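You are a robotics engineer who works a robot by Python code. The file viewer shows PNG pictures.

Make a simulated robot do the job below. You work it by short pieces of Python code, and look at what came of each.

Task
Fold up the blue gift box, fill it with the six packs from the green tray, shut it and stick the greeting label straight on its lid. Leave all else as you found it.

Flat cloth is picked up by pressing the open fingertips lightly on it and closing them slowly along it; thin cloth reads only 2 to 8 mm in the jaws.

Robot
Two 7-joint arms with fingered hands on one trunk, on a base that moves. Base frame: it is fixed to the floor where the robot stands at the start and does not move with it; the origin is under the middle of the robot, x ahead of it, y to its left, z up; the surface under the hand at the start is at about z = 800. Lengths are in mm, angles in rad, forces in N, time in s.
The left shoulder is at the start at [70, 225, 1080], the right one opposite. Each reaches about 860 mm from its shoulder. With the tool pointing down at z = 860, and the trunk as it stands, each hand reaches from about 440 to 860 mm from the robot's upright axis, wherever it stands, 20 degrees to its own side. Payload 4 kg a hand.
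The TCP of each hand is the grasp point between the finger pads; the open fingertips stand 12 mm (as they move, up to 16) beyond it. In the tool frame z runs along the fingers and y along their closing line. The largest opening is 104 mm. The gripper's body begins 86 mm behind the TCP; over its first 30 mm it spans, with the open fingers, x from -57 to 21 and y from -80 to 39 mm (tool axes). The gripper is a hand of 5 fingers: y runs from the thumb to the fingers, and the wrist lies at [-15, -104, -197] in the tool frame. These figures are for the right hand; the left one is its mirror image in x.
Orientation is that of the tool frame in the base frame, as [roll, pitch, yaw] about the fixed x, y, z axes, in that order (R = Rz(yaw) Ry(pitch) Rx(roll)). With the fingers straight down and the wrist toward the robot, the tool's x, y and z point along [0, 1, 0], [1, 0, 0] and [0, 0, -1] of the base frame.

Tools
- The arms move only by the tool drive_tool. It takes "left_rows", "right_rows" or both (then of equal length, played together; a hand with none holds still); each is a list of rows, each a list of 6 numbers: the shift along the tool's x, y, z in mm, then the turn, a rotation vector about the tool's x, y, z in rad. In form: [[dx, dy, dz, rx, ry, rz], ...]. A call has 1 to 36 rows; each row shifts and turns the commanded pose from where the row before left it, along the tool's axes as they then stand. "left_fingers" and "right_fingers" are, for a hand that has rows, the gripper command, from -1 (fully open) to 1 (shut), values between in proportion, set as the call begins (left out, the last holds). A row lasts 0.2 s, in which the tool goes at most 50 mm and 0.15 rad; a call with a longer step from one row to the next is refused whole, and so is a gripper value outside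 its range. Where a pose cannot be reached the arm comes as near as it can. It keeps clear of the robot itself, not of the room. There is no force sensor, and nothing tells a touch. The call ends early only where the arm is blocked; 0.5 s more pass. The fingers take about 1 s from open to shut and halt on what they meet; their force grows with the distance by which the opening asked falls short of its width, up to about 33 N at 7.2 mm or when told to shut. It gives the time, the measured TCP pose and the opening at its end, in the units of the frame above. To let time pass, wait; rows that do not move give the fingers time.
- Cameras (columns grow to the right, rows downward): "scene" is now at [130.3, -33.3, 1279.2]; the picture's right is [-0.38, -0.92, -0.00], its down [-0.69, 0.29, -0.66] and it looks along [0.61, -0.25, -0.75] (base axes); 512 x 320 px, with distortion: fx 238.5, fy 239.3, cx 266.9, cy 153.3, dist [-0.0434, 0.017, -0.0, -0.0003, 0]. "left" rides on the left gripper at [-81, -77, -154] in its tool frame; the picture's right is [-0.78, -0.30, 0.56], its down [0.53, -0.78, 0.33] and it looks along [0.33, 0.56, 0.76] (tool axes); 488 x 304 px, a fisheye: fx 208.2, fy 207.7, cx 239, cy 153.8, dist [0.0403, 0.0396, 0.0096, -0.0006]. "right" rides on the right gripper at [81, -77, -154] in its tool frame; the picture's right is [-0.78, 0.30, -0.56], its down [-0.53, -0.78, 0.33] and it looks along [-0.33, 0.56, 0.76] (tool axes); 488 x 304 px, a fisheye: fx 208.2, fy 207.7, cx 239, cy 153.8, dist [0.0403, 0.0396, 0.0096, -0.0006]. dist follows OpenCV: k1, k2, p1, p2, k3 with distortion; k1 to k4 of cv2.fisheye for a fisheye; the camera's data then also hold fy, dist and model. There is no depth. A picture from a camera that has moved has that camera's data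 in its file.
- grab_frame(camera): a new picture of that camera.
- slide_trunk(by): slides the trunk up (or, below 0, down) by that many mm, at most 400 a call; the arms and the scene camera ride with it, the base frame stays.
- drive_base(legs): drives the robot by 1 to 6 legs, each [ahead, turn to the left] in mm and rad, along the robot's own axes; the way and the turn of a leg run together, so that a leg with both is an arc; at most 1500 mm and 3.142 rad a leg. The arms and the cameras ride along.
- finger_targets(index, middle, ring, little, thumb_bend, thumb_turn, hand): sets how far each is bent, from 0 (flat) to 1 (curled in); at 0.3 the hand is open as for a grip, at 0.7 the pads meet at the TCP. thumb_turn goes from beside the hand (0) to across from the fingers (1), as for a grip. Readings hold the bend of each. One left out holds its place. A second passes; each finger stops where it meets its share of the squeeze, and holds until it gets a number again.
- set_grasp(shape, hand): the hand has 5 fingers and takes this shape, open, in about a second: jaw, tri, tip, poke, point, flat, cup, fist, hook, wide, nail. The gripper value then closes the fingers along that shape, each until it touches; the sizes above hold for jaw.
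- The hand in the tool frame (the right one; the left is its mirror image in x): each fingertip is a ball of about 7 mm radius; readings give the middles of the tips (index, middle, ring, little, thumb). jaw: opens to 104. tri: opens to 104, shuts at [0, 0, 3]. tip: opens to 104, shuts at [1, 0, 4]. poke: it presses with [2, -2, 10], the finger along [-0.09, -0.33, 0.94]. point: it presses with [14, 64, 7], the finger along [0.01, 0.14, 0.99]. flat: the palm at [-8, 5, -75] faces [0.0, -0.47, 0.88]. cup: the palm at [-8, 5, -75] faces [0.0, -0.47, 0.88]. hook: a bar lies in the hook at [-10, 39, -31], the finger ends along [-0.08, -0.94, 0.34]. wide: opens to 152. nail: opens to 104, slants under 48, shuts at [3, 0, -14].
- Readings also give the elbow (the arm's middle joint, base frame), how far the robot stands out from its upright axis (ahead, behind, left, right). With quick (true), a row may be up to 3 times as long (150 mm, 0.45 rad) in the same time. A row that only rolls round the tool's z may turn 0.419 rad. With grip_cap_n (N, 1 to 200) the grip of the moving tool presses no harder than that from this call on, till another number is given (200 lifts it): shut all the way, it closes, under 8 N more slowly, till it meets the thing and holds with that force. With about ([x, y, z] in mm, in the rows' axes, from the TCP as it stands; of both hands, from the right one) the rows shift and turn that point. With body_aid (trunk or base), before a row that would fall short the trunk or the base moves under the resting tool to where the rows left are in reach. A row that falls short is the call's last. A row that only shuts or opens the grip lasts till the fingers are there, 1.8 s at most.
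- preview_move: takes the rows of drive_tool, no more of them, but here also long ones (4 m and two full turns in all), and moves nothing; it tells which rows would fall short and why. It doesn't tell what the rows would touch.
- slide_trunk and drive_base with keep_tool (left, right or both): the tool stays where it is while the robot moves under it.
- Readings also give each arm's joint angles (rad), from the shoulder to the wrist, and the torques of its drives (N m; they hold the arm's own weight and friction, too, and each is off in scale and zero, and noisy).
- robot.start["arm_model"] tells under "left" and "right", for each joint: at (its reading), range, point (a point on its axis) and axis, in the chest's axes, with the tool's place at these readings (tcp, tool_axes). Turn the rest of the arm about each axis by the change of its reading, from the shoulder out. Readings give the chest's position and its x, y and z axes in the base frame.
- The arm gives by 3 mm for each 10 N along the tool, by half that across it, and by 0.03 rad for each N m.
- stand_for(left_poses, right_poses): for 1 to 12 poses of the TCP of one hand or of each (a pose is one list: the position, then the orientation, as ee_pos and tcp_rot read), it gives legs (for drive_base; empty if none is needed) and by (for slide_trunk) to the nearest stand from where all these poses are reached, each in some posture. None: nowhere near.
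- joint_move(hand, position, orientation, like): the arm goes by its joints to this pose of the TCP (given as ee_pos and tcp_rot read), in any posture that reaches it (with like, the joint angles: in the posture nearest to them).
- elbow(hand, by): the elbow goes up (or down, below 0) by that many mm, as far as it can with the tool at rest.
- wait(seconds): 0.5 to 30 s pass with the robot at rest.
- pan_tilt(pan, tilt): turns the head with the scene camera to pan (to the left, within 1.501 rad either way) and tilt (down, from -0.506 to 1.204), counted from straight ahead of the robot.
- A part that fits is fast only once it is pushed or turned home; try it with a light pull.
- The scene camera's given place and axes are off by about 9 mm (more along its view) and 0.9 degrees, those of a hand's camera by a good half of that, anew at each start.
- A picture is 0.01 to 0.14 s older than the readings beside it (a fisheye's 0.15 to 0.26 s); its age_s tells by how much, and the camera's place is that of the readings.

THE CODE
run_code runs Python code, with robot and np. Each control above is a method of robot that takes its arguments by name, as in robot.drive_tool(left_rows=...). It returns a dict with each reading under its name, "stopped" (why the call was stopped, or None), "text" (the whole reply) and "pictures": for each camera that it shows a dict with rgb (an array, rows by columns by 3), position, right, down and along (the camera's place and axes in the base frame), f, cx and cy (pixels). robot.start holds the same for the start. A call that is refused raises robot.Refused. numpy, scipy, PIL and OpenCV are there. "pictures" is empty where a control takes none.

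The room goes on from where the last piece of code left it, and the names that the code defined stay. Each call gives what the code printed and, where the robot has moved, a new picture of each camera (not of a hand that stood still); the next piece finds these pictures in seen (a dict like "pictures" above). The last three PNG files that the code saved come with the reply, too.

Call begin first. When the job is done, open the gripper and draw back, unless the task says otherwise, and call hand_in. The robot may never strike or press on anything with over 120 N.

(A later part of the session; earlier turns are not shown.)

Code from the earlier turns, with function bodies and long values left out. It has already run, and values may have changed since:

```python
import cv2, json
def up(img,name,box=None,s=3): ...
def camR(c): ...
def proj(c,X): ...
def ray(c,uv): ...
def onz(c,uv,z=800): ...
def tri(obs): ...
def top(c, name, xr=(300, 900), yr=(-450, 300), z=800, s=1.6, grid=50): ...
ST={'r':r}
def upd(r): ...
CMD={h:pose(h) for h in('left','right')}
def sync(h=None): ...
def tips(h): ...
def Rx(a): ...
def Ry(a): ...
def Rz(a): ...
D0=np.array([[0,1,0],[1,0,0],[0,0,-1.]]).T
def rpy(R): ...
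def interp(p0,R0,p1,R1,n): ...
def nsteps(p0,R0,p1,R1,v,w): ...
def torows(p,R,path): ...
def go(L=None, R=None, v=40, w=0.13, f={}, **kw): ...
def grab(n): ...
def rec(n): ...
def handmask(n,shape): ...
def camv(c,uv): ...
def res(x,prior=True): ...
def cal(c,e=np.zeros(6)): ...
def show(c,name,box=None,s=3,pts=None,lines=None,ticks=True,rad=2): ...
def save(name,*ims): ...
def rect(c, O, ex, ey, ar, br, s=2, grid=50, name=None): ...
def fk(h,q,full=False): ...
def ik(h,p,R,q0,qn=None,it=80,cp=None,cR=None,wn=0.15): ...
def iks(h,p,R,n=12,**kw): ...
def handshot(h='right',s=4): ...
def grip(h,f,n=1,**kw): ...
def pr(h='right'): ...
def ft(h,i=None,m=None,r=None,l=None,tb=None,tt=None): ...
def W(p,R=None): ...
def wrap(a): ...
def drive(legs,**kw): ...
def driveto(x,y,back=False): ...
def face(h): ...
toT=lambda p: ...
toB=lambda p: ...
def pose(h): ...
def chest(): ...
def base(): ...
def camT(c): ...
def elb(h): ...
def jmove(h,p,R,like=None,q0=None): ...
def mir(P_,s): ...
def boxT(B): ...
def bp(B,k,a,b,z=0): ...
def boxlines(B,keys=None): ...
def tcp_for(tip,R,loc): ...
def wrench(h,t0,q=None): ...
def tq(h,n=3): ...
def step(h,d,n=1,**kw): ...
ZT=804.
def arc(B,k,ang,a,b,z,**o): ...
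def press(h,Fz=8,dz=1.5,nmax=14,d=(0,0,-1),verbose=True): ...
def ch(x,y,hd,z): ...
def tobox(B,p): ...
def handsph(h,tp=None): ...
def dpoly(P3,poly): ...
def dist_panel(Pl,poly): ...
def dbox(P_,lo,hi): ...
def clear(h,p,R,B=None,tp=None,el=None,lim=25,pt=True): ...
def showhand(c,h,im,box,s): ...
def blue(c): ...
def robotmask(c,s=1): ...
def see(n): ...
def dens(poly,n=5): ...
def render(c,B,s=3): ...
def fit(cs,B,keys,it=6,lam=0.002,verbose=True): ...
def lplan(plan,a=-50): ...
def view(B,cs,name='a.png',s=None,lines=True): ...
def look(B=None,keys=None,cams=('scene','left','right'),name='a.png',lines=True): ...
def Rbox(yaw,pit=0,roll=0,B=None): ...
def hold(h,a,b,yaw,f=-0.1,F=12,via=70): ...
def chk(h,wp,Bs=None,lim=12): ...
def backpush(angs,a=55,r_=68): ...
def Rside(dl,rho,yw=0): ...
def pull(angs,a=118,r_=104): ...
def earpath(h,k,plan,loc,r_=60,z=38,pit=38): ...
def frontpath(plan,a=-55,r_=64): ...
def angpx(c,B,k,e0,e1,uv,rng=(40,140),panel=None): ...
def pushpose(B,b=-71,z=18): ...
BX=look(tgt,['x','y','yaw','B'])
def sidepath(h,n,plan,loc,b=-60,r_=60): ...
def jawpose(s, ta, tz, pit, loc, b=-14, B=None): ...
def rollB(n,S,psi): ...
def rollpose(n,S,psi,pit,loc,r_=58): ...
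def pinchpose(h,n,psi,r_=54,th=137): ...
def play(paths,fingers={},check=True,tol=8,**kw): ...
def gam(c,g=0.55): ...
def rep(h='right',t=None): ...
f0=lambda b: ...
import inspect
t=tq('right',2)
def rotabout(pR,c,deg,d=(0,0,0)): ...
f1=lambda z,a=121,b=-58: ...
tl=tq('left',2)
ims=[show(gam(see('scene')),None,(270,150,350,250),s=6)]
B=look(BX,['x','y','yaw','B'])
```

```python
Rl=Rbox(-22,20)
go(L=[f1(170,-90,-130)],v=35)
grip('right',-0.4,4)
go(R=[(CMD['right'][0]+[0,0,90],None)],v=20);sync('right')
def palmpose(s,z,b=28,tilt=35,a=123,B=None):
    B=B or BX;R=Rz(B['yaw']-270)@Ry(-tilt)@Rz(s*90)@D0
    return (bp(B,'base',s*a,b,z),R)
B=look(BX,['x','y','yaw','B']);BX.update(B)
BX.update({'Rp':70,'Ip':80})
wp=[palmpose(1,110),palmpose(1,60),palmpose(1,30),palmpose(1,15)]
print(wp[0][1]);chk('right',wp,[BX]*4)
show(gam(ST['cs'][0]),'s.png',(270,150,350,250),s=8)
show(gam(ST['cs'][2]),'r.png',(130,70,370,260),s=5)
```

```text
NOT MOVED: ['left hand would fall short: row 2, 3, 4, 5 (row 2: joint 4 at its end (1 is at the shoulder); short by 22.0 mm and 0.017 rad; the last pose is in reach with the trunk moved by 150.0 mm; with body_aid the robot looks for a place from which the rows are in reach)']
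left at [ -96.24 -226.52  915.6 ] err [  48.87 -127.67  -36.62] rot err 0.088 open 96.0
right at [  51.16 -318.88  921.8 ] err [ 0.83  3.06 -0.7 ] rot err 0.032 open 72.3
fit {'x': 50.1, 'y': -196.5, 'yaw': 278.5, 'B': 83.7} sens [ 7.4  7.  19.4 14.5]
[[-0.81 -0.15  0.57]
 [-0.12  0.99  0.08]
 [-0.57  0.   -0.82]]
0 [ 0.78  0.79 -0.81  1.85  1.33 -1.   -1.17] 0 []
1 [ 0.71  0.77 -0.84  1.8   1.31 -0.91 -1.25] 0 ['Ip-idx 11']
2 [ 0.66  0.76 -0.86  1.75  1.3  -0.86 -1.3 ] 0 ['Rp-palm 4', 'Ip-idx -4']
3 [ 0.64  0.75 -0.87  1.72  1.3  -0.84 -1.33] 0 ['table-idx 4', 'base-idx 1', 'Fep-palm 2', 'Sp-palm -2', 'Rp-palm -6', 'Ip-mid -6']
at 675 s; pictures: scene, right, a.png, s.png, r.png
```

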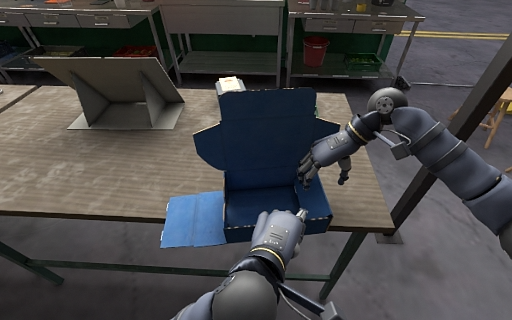

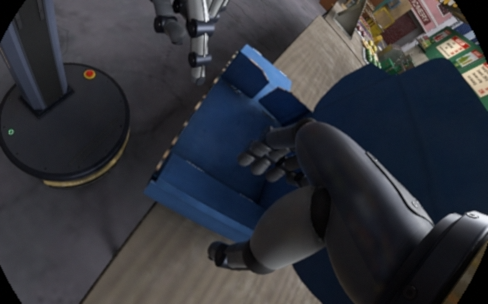

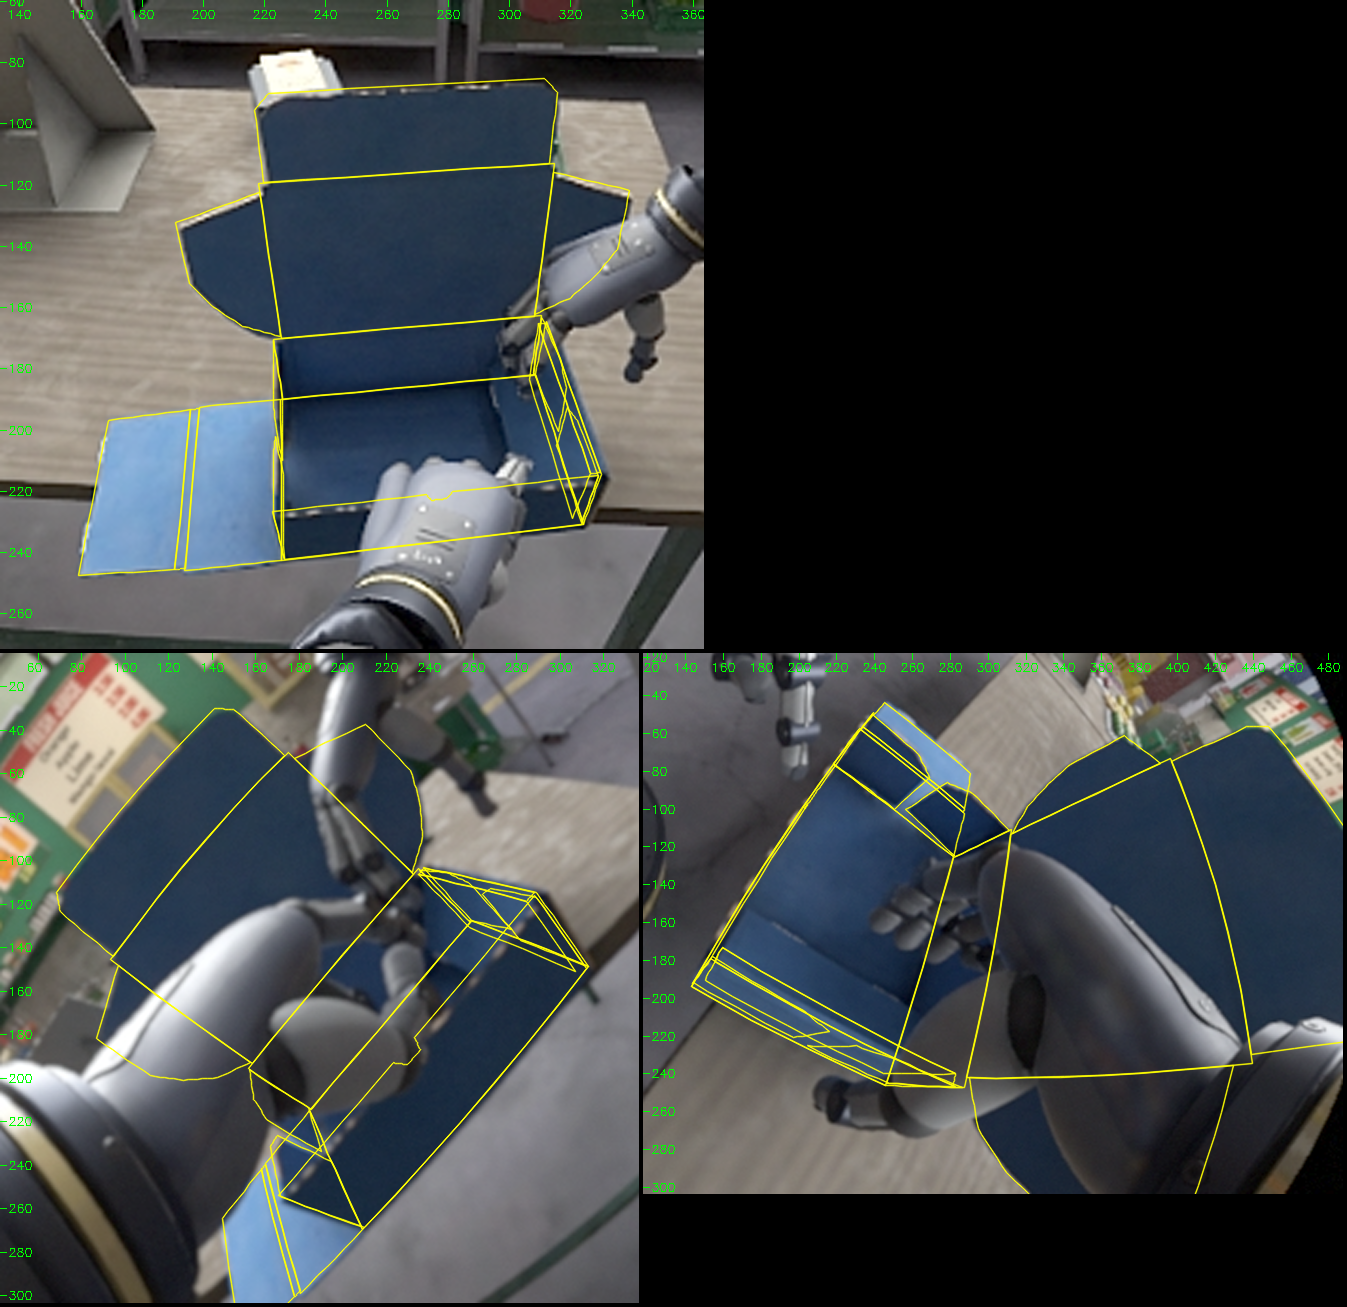

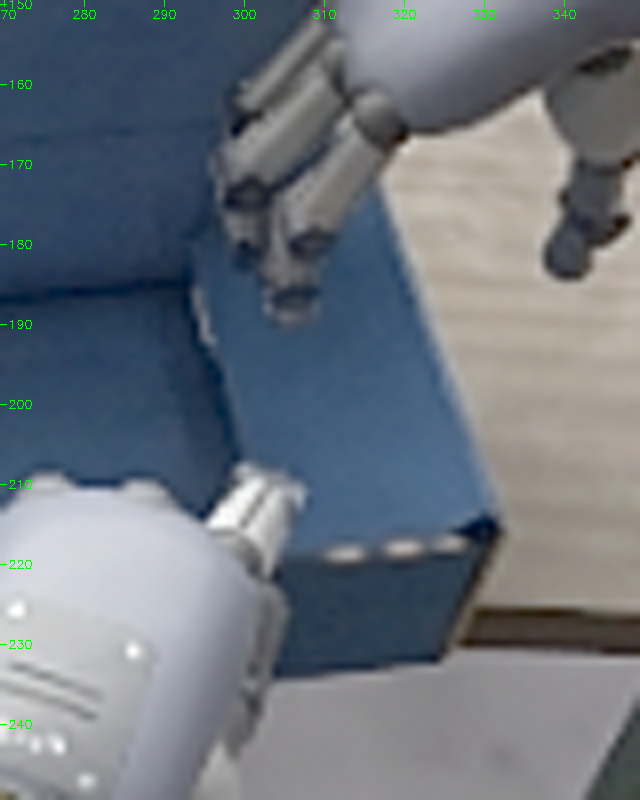

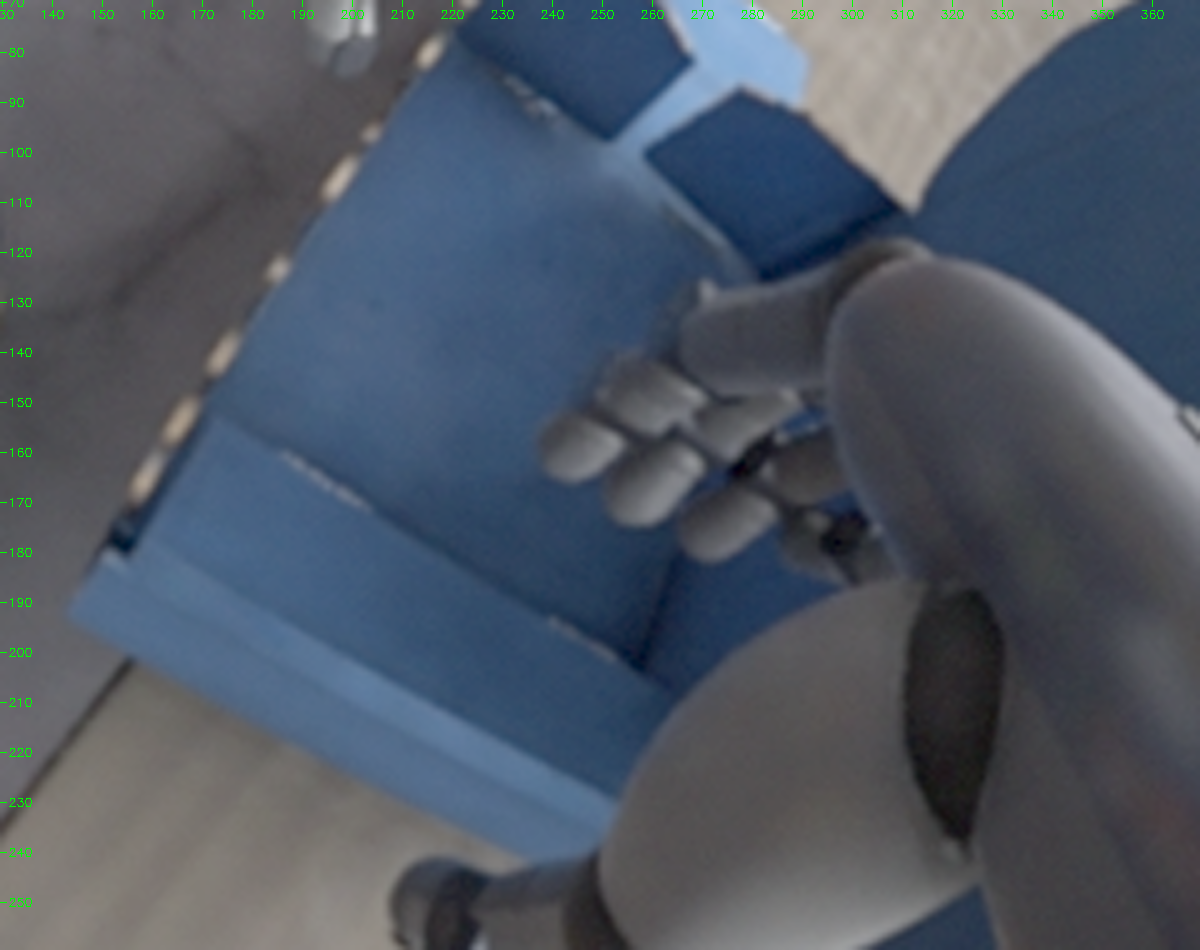

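```python
cS,cR=ST['cs'][0],ST['cs'][2]
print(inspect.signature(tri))
try:
    for u,v in [((294,185.3),(252,201)),((296.3,192.5),(240,194))]:
        P_=tri([cS,cR],[u,v]);print(P_, tobox(BX,P_[0] if isinstance(P_,tuple) else P_))
except Exception as e: print(e)
Rl=Rbox(-30,15)
wp=[f1(160,-30,-60),f1(170,-200,-30)];chk('left',wp)
go(L=wp,v=35)
```

```text
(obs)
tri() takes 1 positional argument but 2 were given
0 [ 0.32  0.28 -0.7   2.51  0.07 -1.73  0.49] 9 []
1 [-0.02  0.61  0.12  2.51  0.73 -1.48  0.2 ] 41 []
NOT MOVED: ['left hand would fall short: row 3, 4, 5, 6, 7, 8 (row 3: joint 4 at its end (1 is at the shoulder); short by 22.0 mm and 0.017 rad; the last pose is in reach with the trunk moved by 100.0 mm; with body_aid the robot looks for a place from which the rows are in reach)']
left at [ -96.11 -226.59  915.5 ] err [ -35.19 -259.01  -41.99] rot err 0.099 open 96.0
at 675 s; pictures: scene
```

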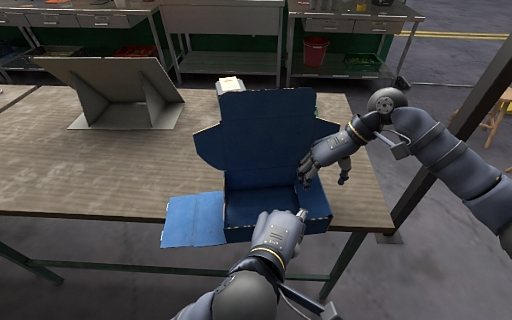

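```python
for u,v in [((294,185.3),(252,201)),((296.3,192.5),(240,194))]:
    P_=tri([(cS,u),(cR,v)]);print(P_, tobox(BX,P_[0] if isinstance(P_,tuple) else P_))
Rl=Rbox(-35,10)
wp=[f1(125,0,-50),f1(125,-120,0),f1(120,-280,60)];chk('left',wp)
go(L=wp,v=35)
```

```text
(array([ 109.76, -260.42,  835.98]), [0.5, 0.5]) [72.04 49.56 31.98]
(array([  86.81, -264.77,  835.94]), [1.4, 1.4]) [72.95 26.21 31.94]
0 [ 0.37  0.27 -0.72  2.38  0.17 -1.67  0.46] 0 []
1 [ 0.26  0.62 -0.35  2.38  0.58 -1.45  0.32] 0 []
2 [ 0.05  0.81  0.14  2.1   1.04 -1.26 -0.13] 0 []
left at [ 18.22 130.1  910.5 ] err [-0.26  0.34 -2.39] rot err 0.004 open 96.0
at 679 s; pictures: scene, left
```

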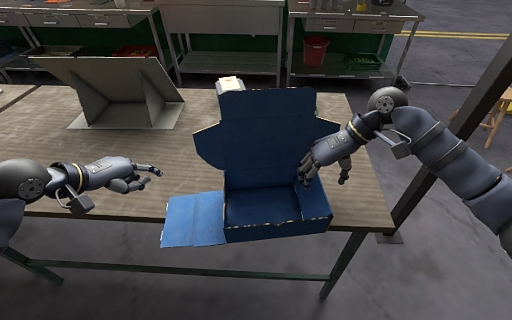

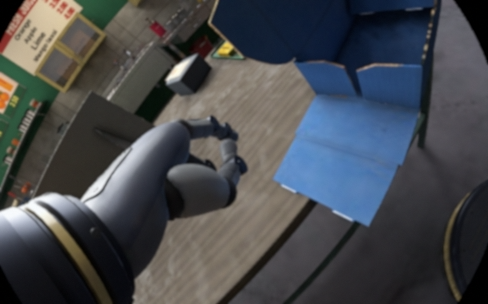

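```python
def pp2(s,op,z,th=137,**k): return palmpose(s,z,a=th-(op+15)/2,**k),1-op/52
(p,R),f=pp2(1,70,118)
go(R=[(p,R)],f={'right':f},v=25)
(p,R),f=pp2(1,70,52,th=142);go(R=[(p,R)],v=20);t=tq('right',2);ST['t0right']=t
for op,z in((70,50),(55,47),(42,42),(32,37),(24,33)):
    (p,R),f=pp2(1,op,z);ok=go(R=[(p,R)],f={'right':f},v=10,grip_cap_n=12,tol=6);rep('right',t)
    if not ok: break
look(BX,None,cams=('scene','right'),lines=False)
```

```text
right at [  93.43 -286.67  922.5 ] err [ 1.67 -0.85  0.5 ] rot err 0.003 open 70.3
right at [  91.74 -293.29  856.7 ] err [-0.76 -2.52  0.7 ] rot err 0.004 open 70.3
right at [  91.46 -287.08  854.1 ] err [-0.3  -1.26  0.1 ] rot err 0.002 open 70.9
right cmd [  91.76 -285.82  854.  ] err [-0.3  -1.26  0.1 ] open 70.9 [array([53.3, 24.6, 43.5]), array([53.7, 38.7, 53.9]), array([138.3,  29. ,  47.2])] [ 0.11  0.95 -0.71]
right at [  93.74 -294.96  851.6 ] err [ 0.87 -1.72  0.6 ] rot err 0.003 open 64.0
right cmd [  92.87 -293.24  851.  ] err [ 0.87 -1.72  0.6 ] open 64.0 [array([67.1, 26. , 40.6]), array([66.3, 39.3, 50.1]), array([145. ,  30.3,  45. ])] [-0.47 -0.7   0.37]
right at [  94.17 -301.33  846.6 ] err [ 0.34 -1.66  0.6 ] rot err 0.003 open 46.0
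right cmd [  93.83 -299.67  846.  ] err [ 0.34 -1.66  0.6 ] open 46.0 [array([80.1, 25.1, 35.6]), array([79.7, 39.7, 46. ]), array([140. ,  30.3,  39.8])] [ 0.27  0.14 -0.9 ]
right at [  95.92 -306.54  842.7 ] err [ 1.35 -1.93  1.7 ] rot err 0.002 open 28.8
right cmd [  94.57 -304.61  841.  ] err [ 1.35 -1.93  1.7 ] open 28.8 [array([97.6, 25.9, 33. ]), array([95.8, 40. , 42. ]), array([132.9,  30.1,  37. ])] [-0.08  0.37 -0.83]
right at [  94.88 -310.23  839.5 ] err [-0.28 -1.66  2.5 ] rot err 0.002 open 20.7
right cmd [  95.16 -308.57  837.  ] err [-0.28 -1.66  2.5 ] open 20.7 [array([105.3,  24.4,  29.5]), array([103.5,  38.7,  39.4]), array([129.6,  27.4,  34.9])] [-1.44 -0.21 -1.36]
at 687 s; pictures: scene, right, a.png
```

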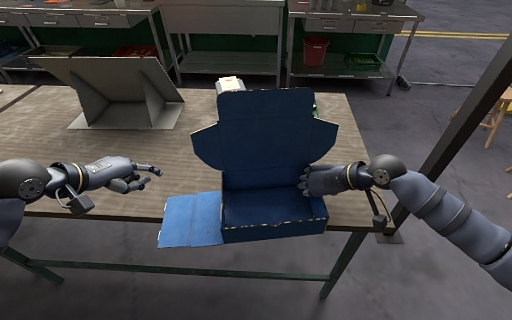

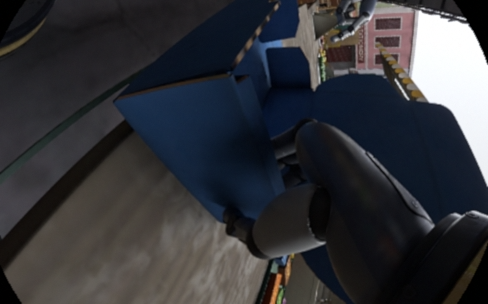

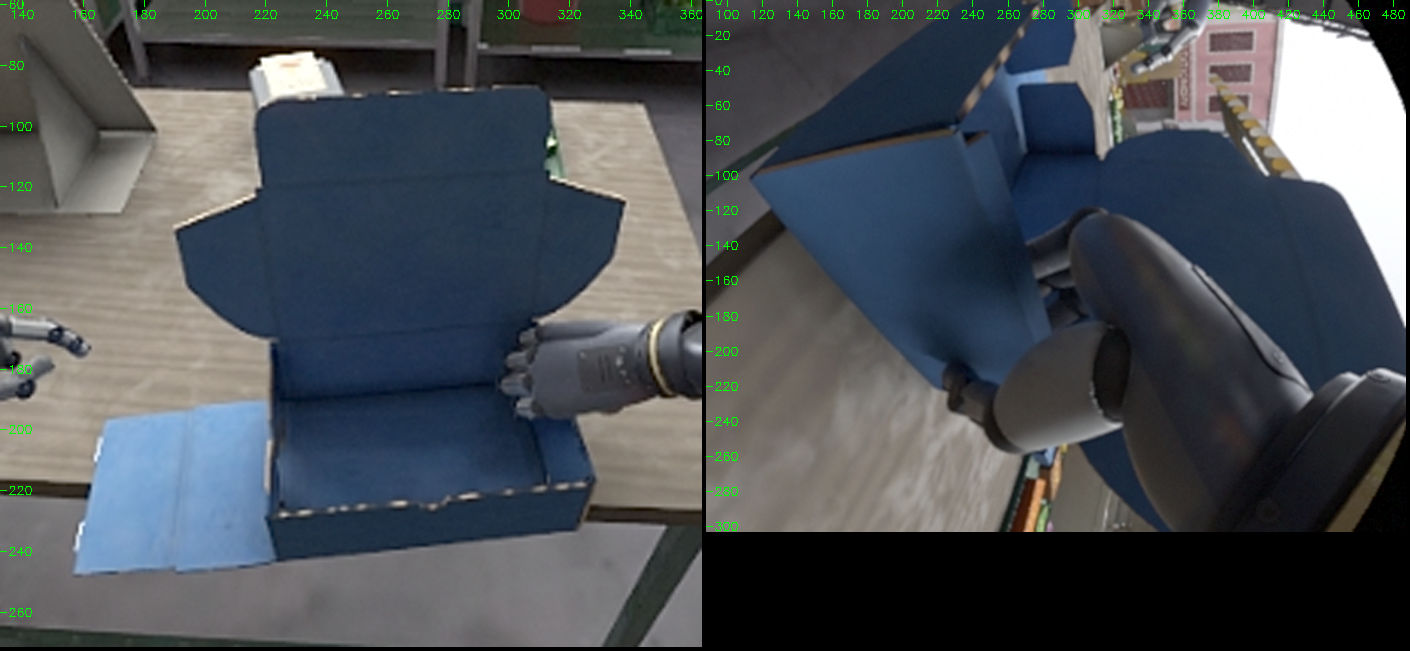

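```python
c1=ST['cs'][1]
(p,R),f=pp2(1,10,31,th=134);go(R=[(p,R)],f={'right':1},v=10,grip_cap_n=14,tol=6);grip('right',1,3);rep('right',t)
c2=see('right')
save('r.png',show(gam(c1),None,(200,40,290,130),s=8),show(gam(c2),None,(200,40,290,130),s=8))
BX.update({'Rp':90,'Ip':90})
B=look(BX,['x','y','yaw','B'],cams=('scene','right'));BX.update(B)
```

```text
right at [  95.87 -313.69  837.2 ] err [ 0.11 -1.16  2.2 ] rot err 0.005 open 15.5
right cmd [  95.75 -312.53  835.  ] err [-0.08 -1.22  2.4 ] open 11.5 [array([113. ,  24.4,  27.8]), array([113. ,  38.4,  36.7]), array([131.5,  28.6,  33.1])] [-1.56 -2.68 -1.68]
fit {'x': 49.8, 'y': -192.9, 'yaw': 277.3, 'B': 84.3} sens [ 9.7  8.5 19.  16.2]
at 688 s; pictures: scene, right, r.png, a.png
```

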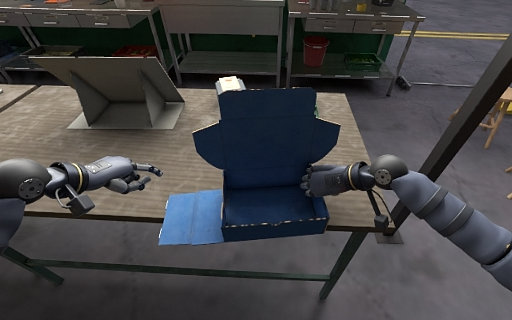

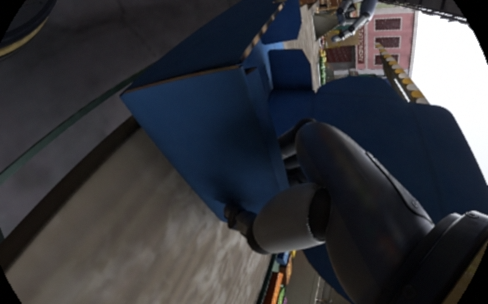

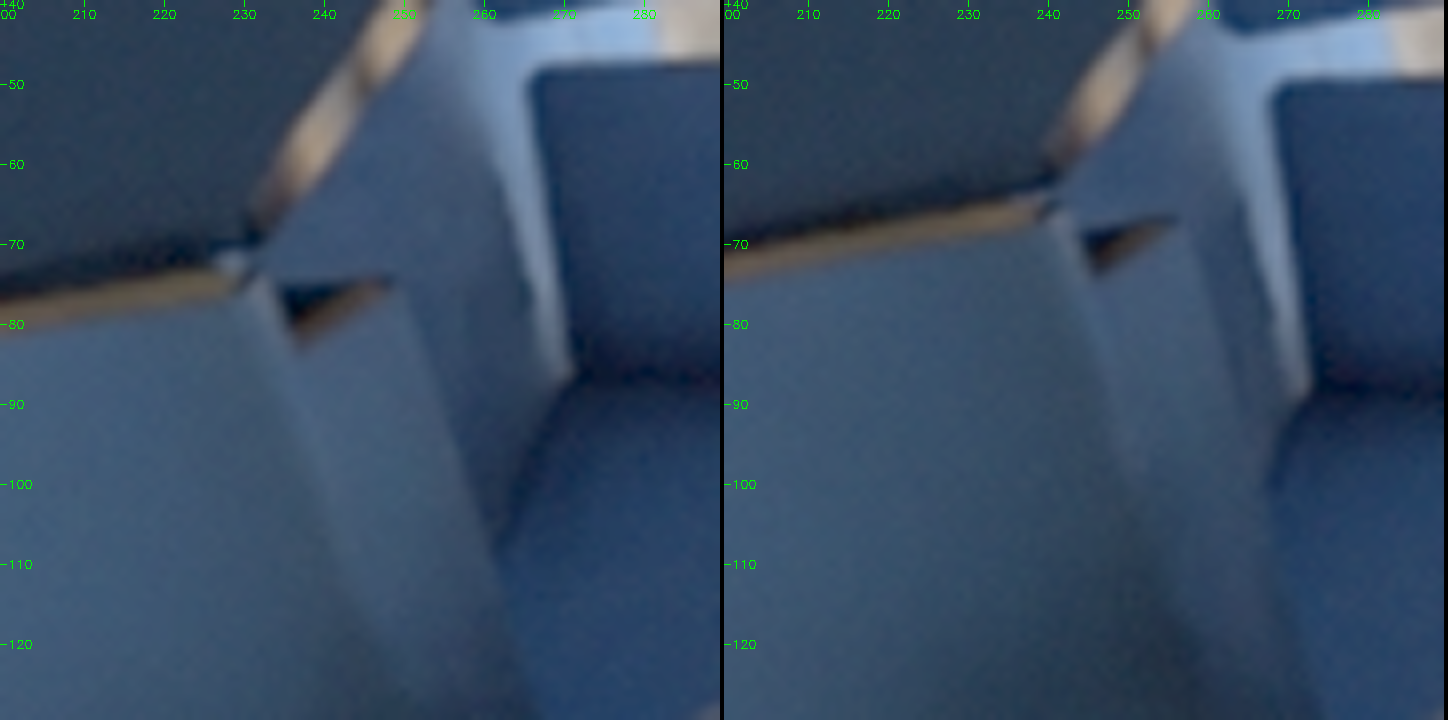

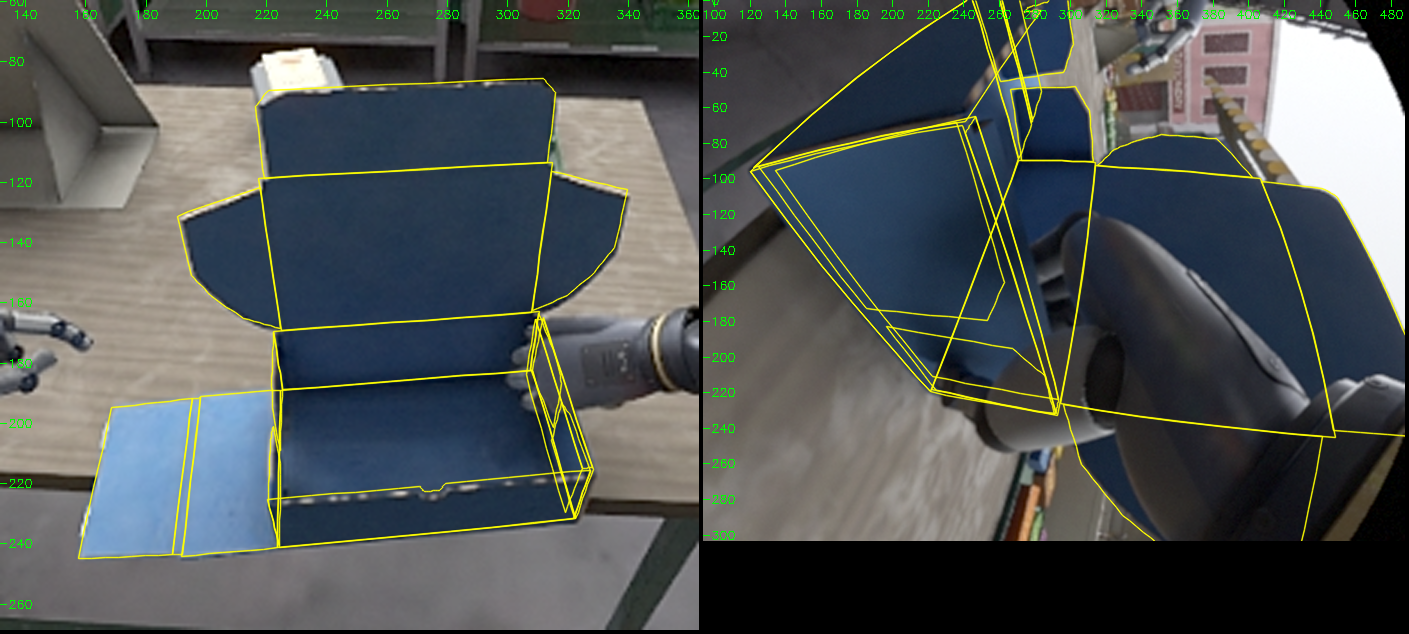

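```python
grip('right',1,2,grip_cap_n=8);t=tq('right',2)
ims=[]
for k in range(12):
    ok=step('right',(0,0,-2),tol=10);F=wrench('right',t)
    print(k,'cmd z',round(CMD['right'][0][2]-ZT,1),'err',(pose('right')[0]-CMD['right'][0]).round(1),'tips',tobox(BX,tips('right')[0]).round(1),tobox(BX,tips('right')[4]).round(1),'F',F.round(1),'open',ST['r']['right_opening'])
    if k%3==2: ims.append(show(gam(see('right')),None,(210,40,310,200),s=4))
    if F[2]<-12 or not ok or tobox(BX,tips('right')[0])[2]<10: break
ims.append(show(gam(see('right')),None,(210,40,310,200),s=4));save('r.png',*ims)
```

```text
0 cmd z 29.0 err [-0.9 -1.2  4.9] tips [115.9  26.7  25.9] [135.8  31.2  32.7] F [ 1.   0.3 -2.4] open 8.8
1 cmd z 27.0 err [-1.2 -0.7  6. ] tips [116.2  26.1  26.8] [135.3  31.   31.8] F [ 0.4  0.9 -4.9] open 8.7
2 cmd z 25.0 err [ 0.5 -0.1  7.7] tips [115.8  27.9  26.5] [135.6  32.5  30. ] F [ 0.2  1.3 -7.9] open 9.4
3 cmd z 23.0 err [ 0.2 -0.9  8.6] tips [116.6  27.5  25.4] [136.4  32.2  28.9] F [ 1.   1.8 -8.4] open 9.5
4 cmd z 21.0 err [-0.1  0.   9. ] tips [115.6  27.4  23.8] [135.7  33.2  28.9] F [ 1.4  2.1 -9.4] open 9.1
5 cmd z 19.0 err [-1.9 -1.   7.8] tips [116.4  25.4  20.5] [136.4  31.2  25.7] F [ 0.1  1.8 -8.2] open 8.8
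6 cmd z 17.0 err [0.  0.2 6.6] tips [115.2  27.6  17.8] [135.6  33.3  22.5] F [-0.3  1.7 -8.2] open 8.7
7 cmd z 15.0 err [-0.3  0.9  7.8] tips [114.4  27.4  16.9] [134.8  33.   21.7] F [-0.9  1.6 -8.4] open 8.7
8 cmd z 13.0 err [-0.2  0.1  8.5] tips [115.2  27.4  15.7] [135.6  33.1  20.4] F [-0.4  1.4 -8.2] open 8.7
9 cmd z 11.0 err [ 0.3 -0.6  8.3] tips [115.9  27.8  13.5] [136.4  33.4  18.1] F [-0.5  1.3 -9.2] open 8.7
OFF right [-1.38 -1.74 10.1 ] 0.008212427328106942
10 cmd z 9.0 err [-1.4 -1.7 10.1] tips [116.8  26.6  13.2] [136.9  30.9  16.3] F [ -0.8   1.3 -11.6] open 7.4
at 696 s; pictures: scene, right, r.png
```

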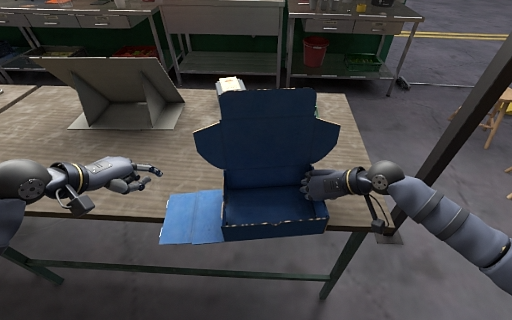

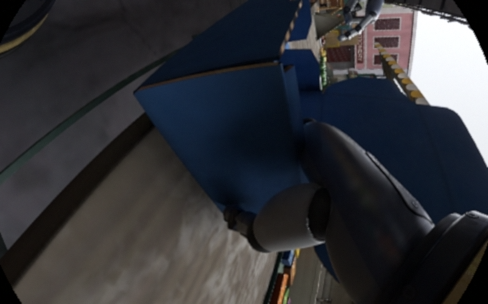

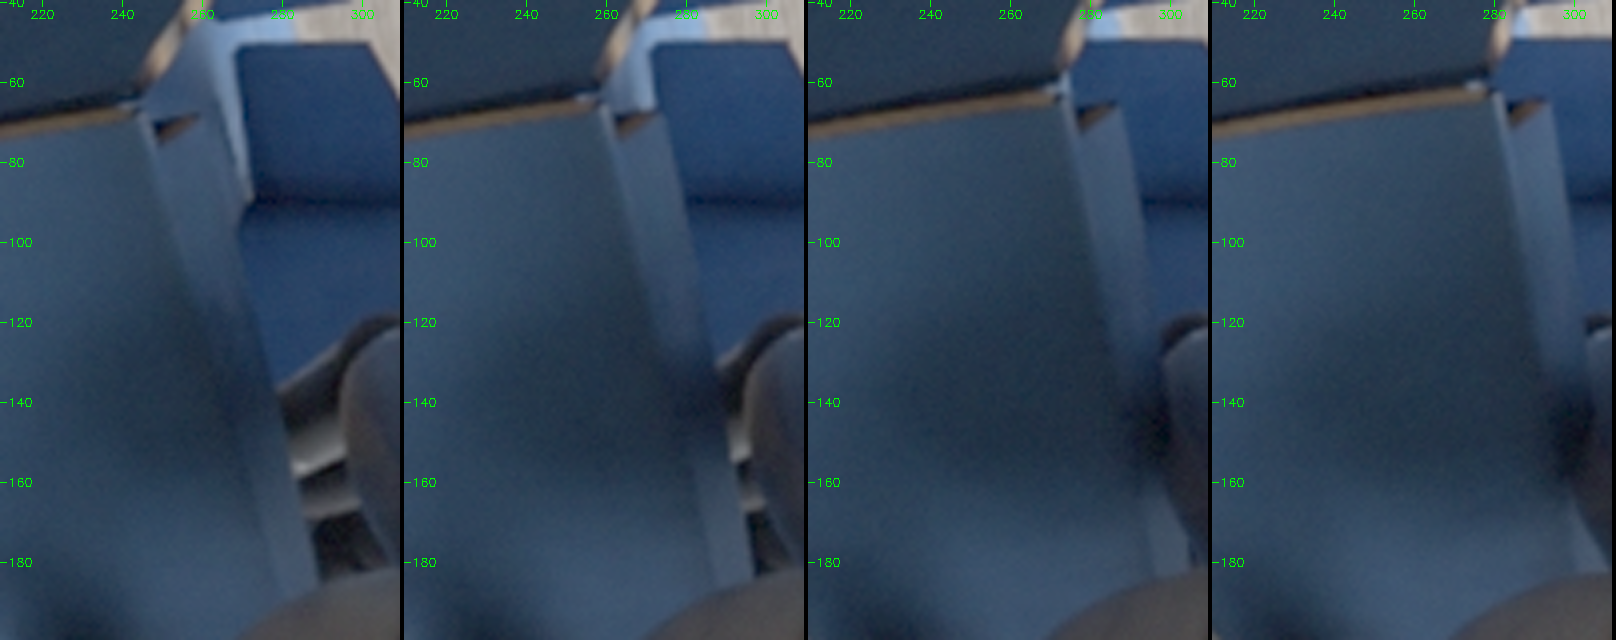

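```python
def rp(k=''):
    F=wrench('right',t);print(k,'cmd z',round(CMD['right'][0][2]-ZT,1),'err',(pose('right')[0]-CMD['right'][0]).round(1),'tips',tobox(BX,tips('right')[0]).round(1),tobox(BX,tips('right')[4]).round(1),'F',F.round(1),'open',ST['r']['right_opening']);return F
step('right',(0,0,3),tol=14);rp()
grip('right',0.74,3);rp()
ims=[show(gam(see('right')),None,(240,40,340,200),s=4)]
for k in range(6):
    ok=step('right',(0,0,-2),tol=14);F=rp(k)
    if k%2==1: ims.append(show(gam(see('right')),None,(240,40,340,200),s=4))
    if F[2]<-20 or not ok or tobox(BX,tips('right')[0])[2]<8: break
ims.append(show(gam(see('right')),None,(240,40,340,200),s=4));save('r.png',*ims[-4:])
```

```text
cmd z 12.0 err [-1.4 -1.8  7.2] tips [117.5  25.6  12.4] [137.   30.8  16.4] F [-2.  -0.2 -6.8] open 6.8
 cmd z 12.0 err [-0.1  0.1  5.1] tips [111.3  27.3  10.8] [138.   32.5  13.9] F [ 0.7  0.4 -5.1] open 13.5
0 cmd z 10.0 err [-0.4  0.4  6.6] tips [110.8  26.8  11.1] [137.7  32.3  13.4] F [ 0.5  0.5 -6.9] open 14.3
1 cmd z 8.0 err [0.1 0.7 8.5] tips [112.   27.3  10.1] [137.5  32.7  13.3] F [ 0.8  0.9 -9. ] open 13.3
2 cmd z 6.0 err [ 0.2  1.2 10. ] tips [111.4  28.   10.3] [137.   32.9  12.8] F [  2.    1.3 -10.3] open 13.4
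3 cmd z 4.0 err [-2.4  1.9 10.3] tips [110.3  25.2   6.8] [135.9  30.4  11.1] F [  1.1   1.2 -14.2] open 13.3
at 700 s; pictures: scene, right, r.png
```

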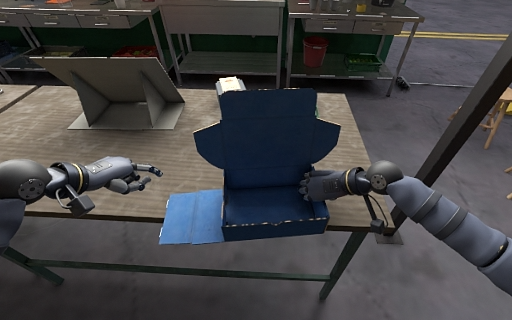

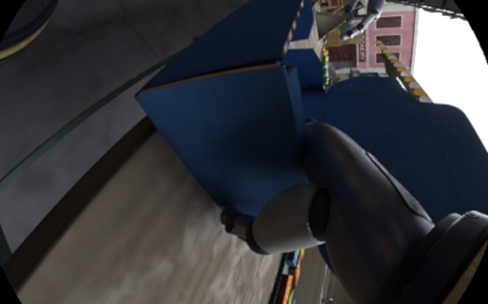

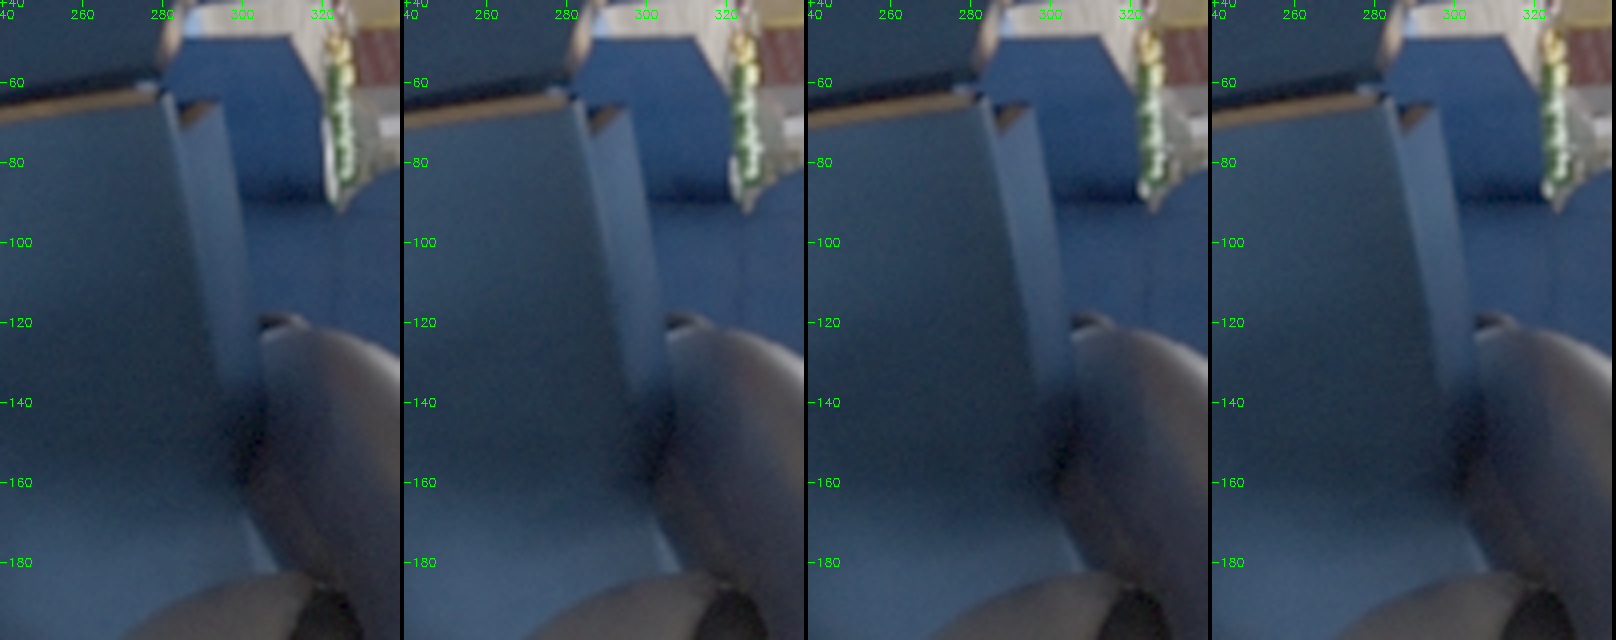

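```python
def onb(c,uv,b,B=None):
    B=B or BX;o=tobox(B,c['position']);d=tobox(B,c['position']+ray(c,uv)[0])-o;return o+d*(b-o[1])/d[1]
c0=see('right')
print([onb(c0,uv,-77).round(1) for uv in[(287.5,73),(295.5,66)]],[onb(c2,uv,-77).round(1) for uv in[(246,73.5),(256,67)]])
ims=[show(gam(c0),None,(265,45,315,105),s=10)]
for cap in (10,20,32):
    grip('right',1,3,grip_cap_n=cap);rp(cap);c=see('right');ims.append(show(gam(c),None,(265,45,315,105),s=10))
save('r.png',*ims)
```

```text
[array([119.8, -77. ,  77.8]), array([114.5, -77. ,  80.3])] [array([120.7, -77. ,  77.3]), array([115.7, -77. ,  80.4])]
10 cmd z 4.0 err [-2.3  1.4 10.1] tips [112.2  25.5   6.7] [135.1  30.4  11.7] F [  1.1   1.4 -13.4] open 8.1
20 cmd z 4.0 err [-0.8 -0.8 10.8] tips [116.4  27.    9.1] [135.1  30.7  13.2] F [  1.9   3.3 -13.3] open 6.5
32 cmd z 4.0 err [-0.9 -1.  10.8] tips [117.7  27.7   9.8] [134.7  30.6  12.9] F [  2.4   3.6 -13.2] open 4.3
at 702 s; pictures: scene, right
```

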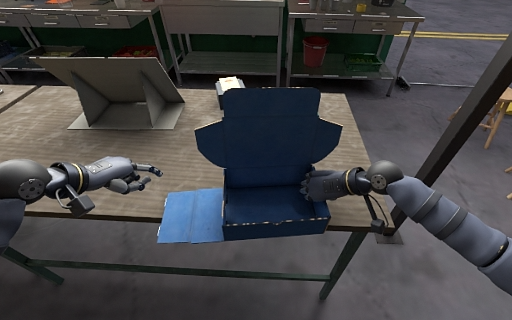

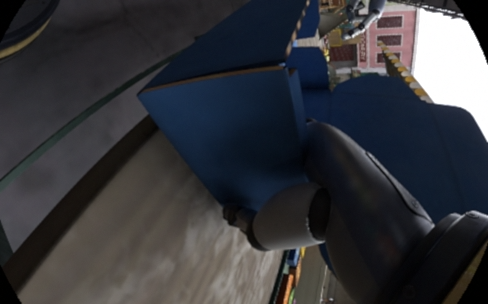

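```python
save('r.png',*[cv2.resize(i,None,fx=.8,fy=.8) for i in ims])
B=look(BX,['x','y','yaw','B'],cams=('scene','left','right'),lines=False)
```

```text
fit {'x': 48.6, 'y': -195.3, 'yaw': 277.0, 'B': 85.1} sens [11.9 10.6 26.4 15.4]
at 702 s; pictures: r.png, a.png
```

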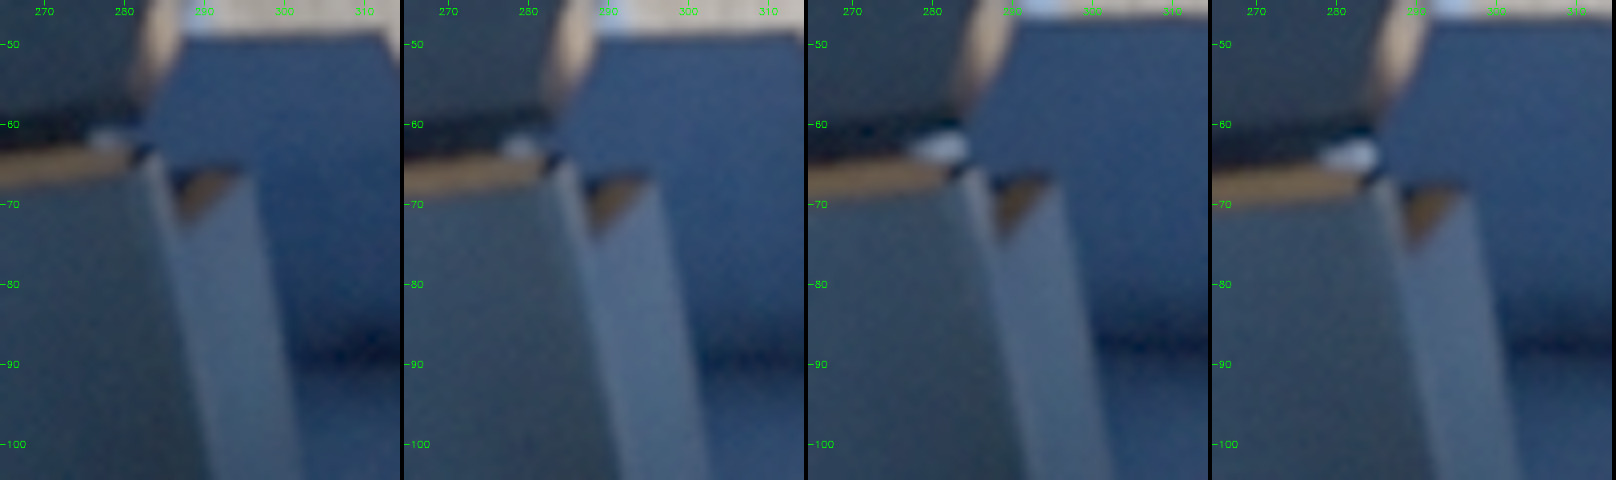

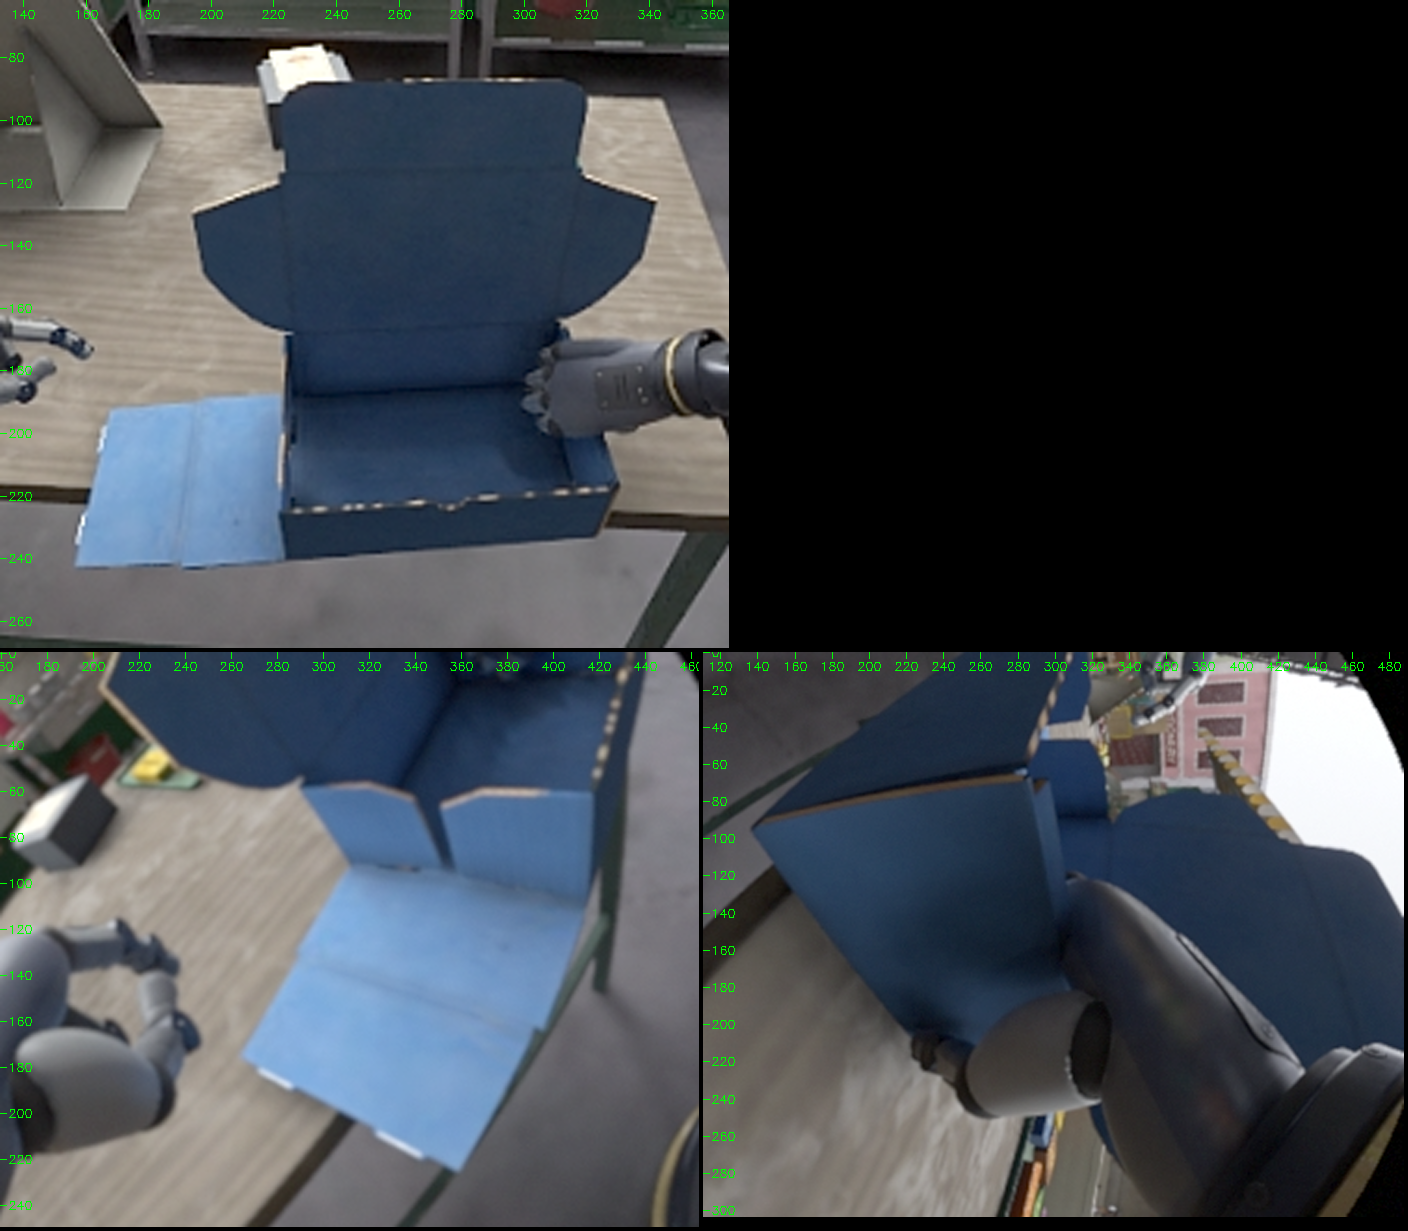

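```python
grip('right',1,2,grip_cap_n=15)
ims=[]
for k in range(2):
    step('right',(0,0,-1.7),tol=16);rp(k)
ims.append(show(gam(see('right')),None,(265,45,315,105),s=8))
grip('right',1,3,grip_cap_n=30);rp('sq');ims.append(show(gam(see('right')),None,(265,45,315,105),s=8))
grip('right',0.7,3,grip_cap_n=12);grip('right',0.3,4);rp('open');ims.append(show(gam(see('right')),None,(265,45,315,105),s=8))
s1=show(gam(see('scene')),None,(280,160,340,240),s=8)
step('right',(0,0,22),n=5,tol=16);rp('up');ims.append(show(gam(see('right')),None,(245,45,295,105),s=8))
s2=show(gam(see('scene')),None,(280,160,340,240),s=8)
save('r.png',*ims);save('s.png',s1,s2)
```

```text
0 cmd z 2.3 err [-2.   0.5 11.5] tips [116.   26.6   8.2] [135.1  30.1  11.1] F [  2.6   3.  -14.7] open 4.5
1 cmd z 0.6 err [-1.7  0.7 13.3] tips [115.5  26.2   7.3] [135.   30.4  11.2] F [  4.8   5.  -20.3] open 4.8
sq cmd z 0.6 err [-1.4  0.3 13.1] tips [116.1  25.4   7.7] [134.   30.9  11.4] F [  2.8   4.3 -18.4] open 3.9
open cmd z 0.6 err [-1.7  3.7 13.5] tips [87.5 26.   6.8] [146.8  31.4  10.7] F [  2.2  -2.  -17.6] open 39.3
up cmd z 22.6 err [-1.6 -1.4  2.1] tips [100.8  25.7  17.6] [151.9  30.9  21.7] F [-1.1  0.3  3.6] open 36.0
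at 710 s; pictures: scene, right, r.png, s.png
```

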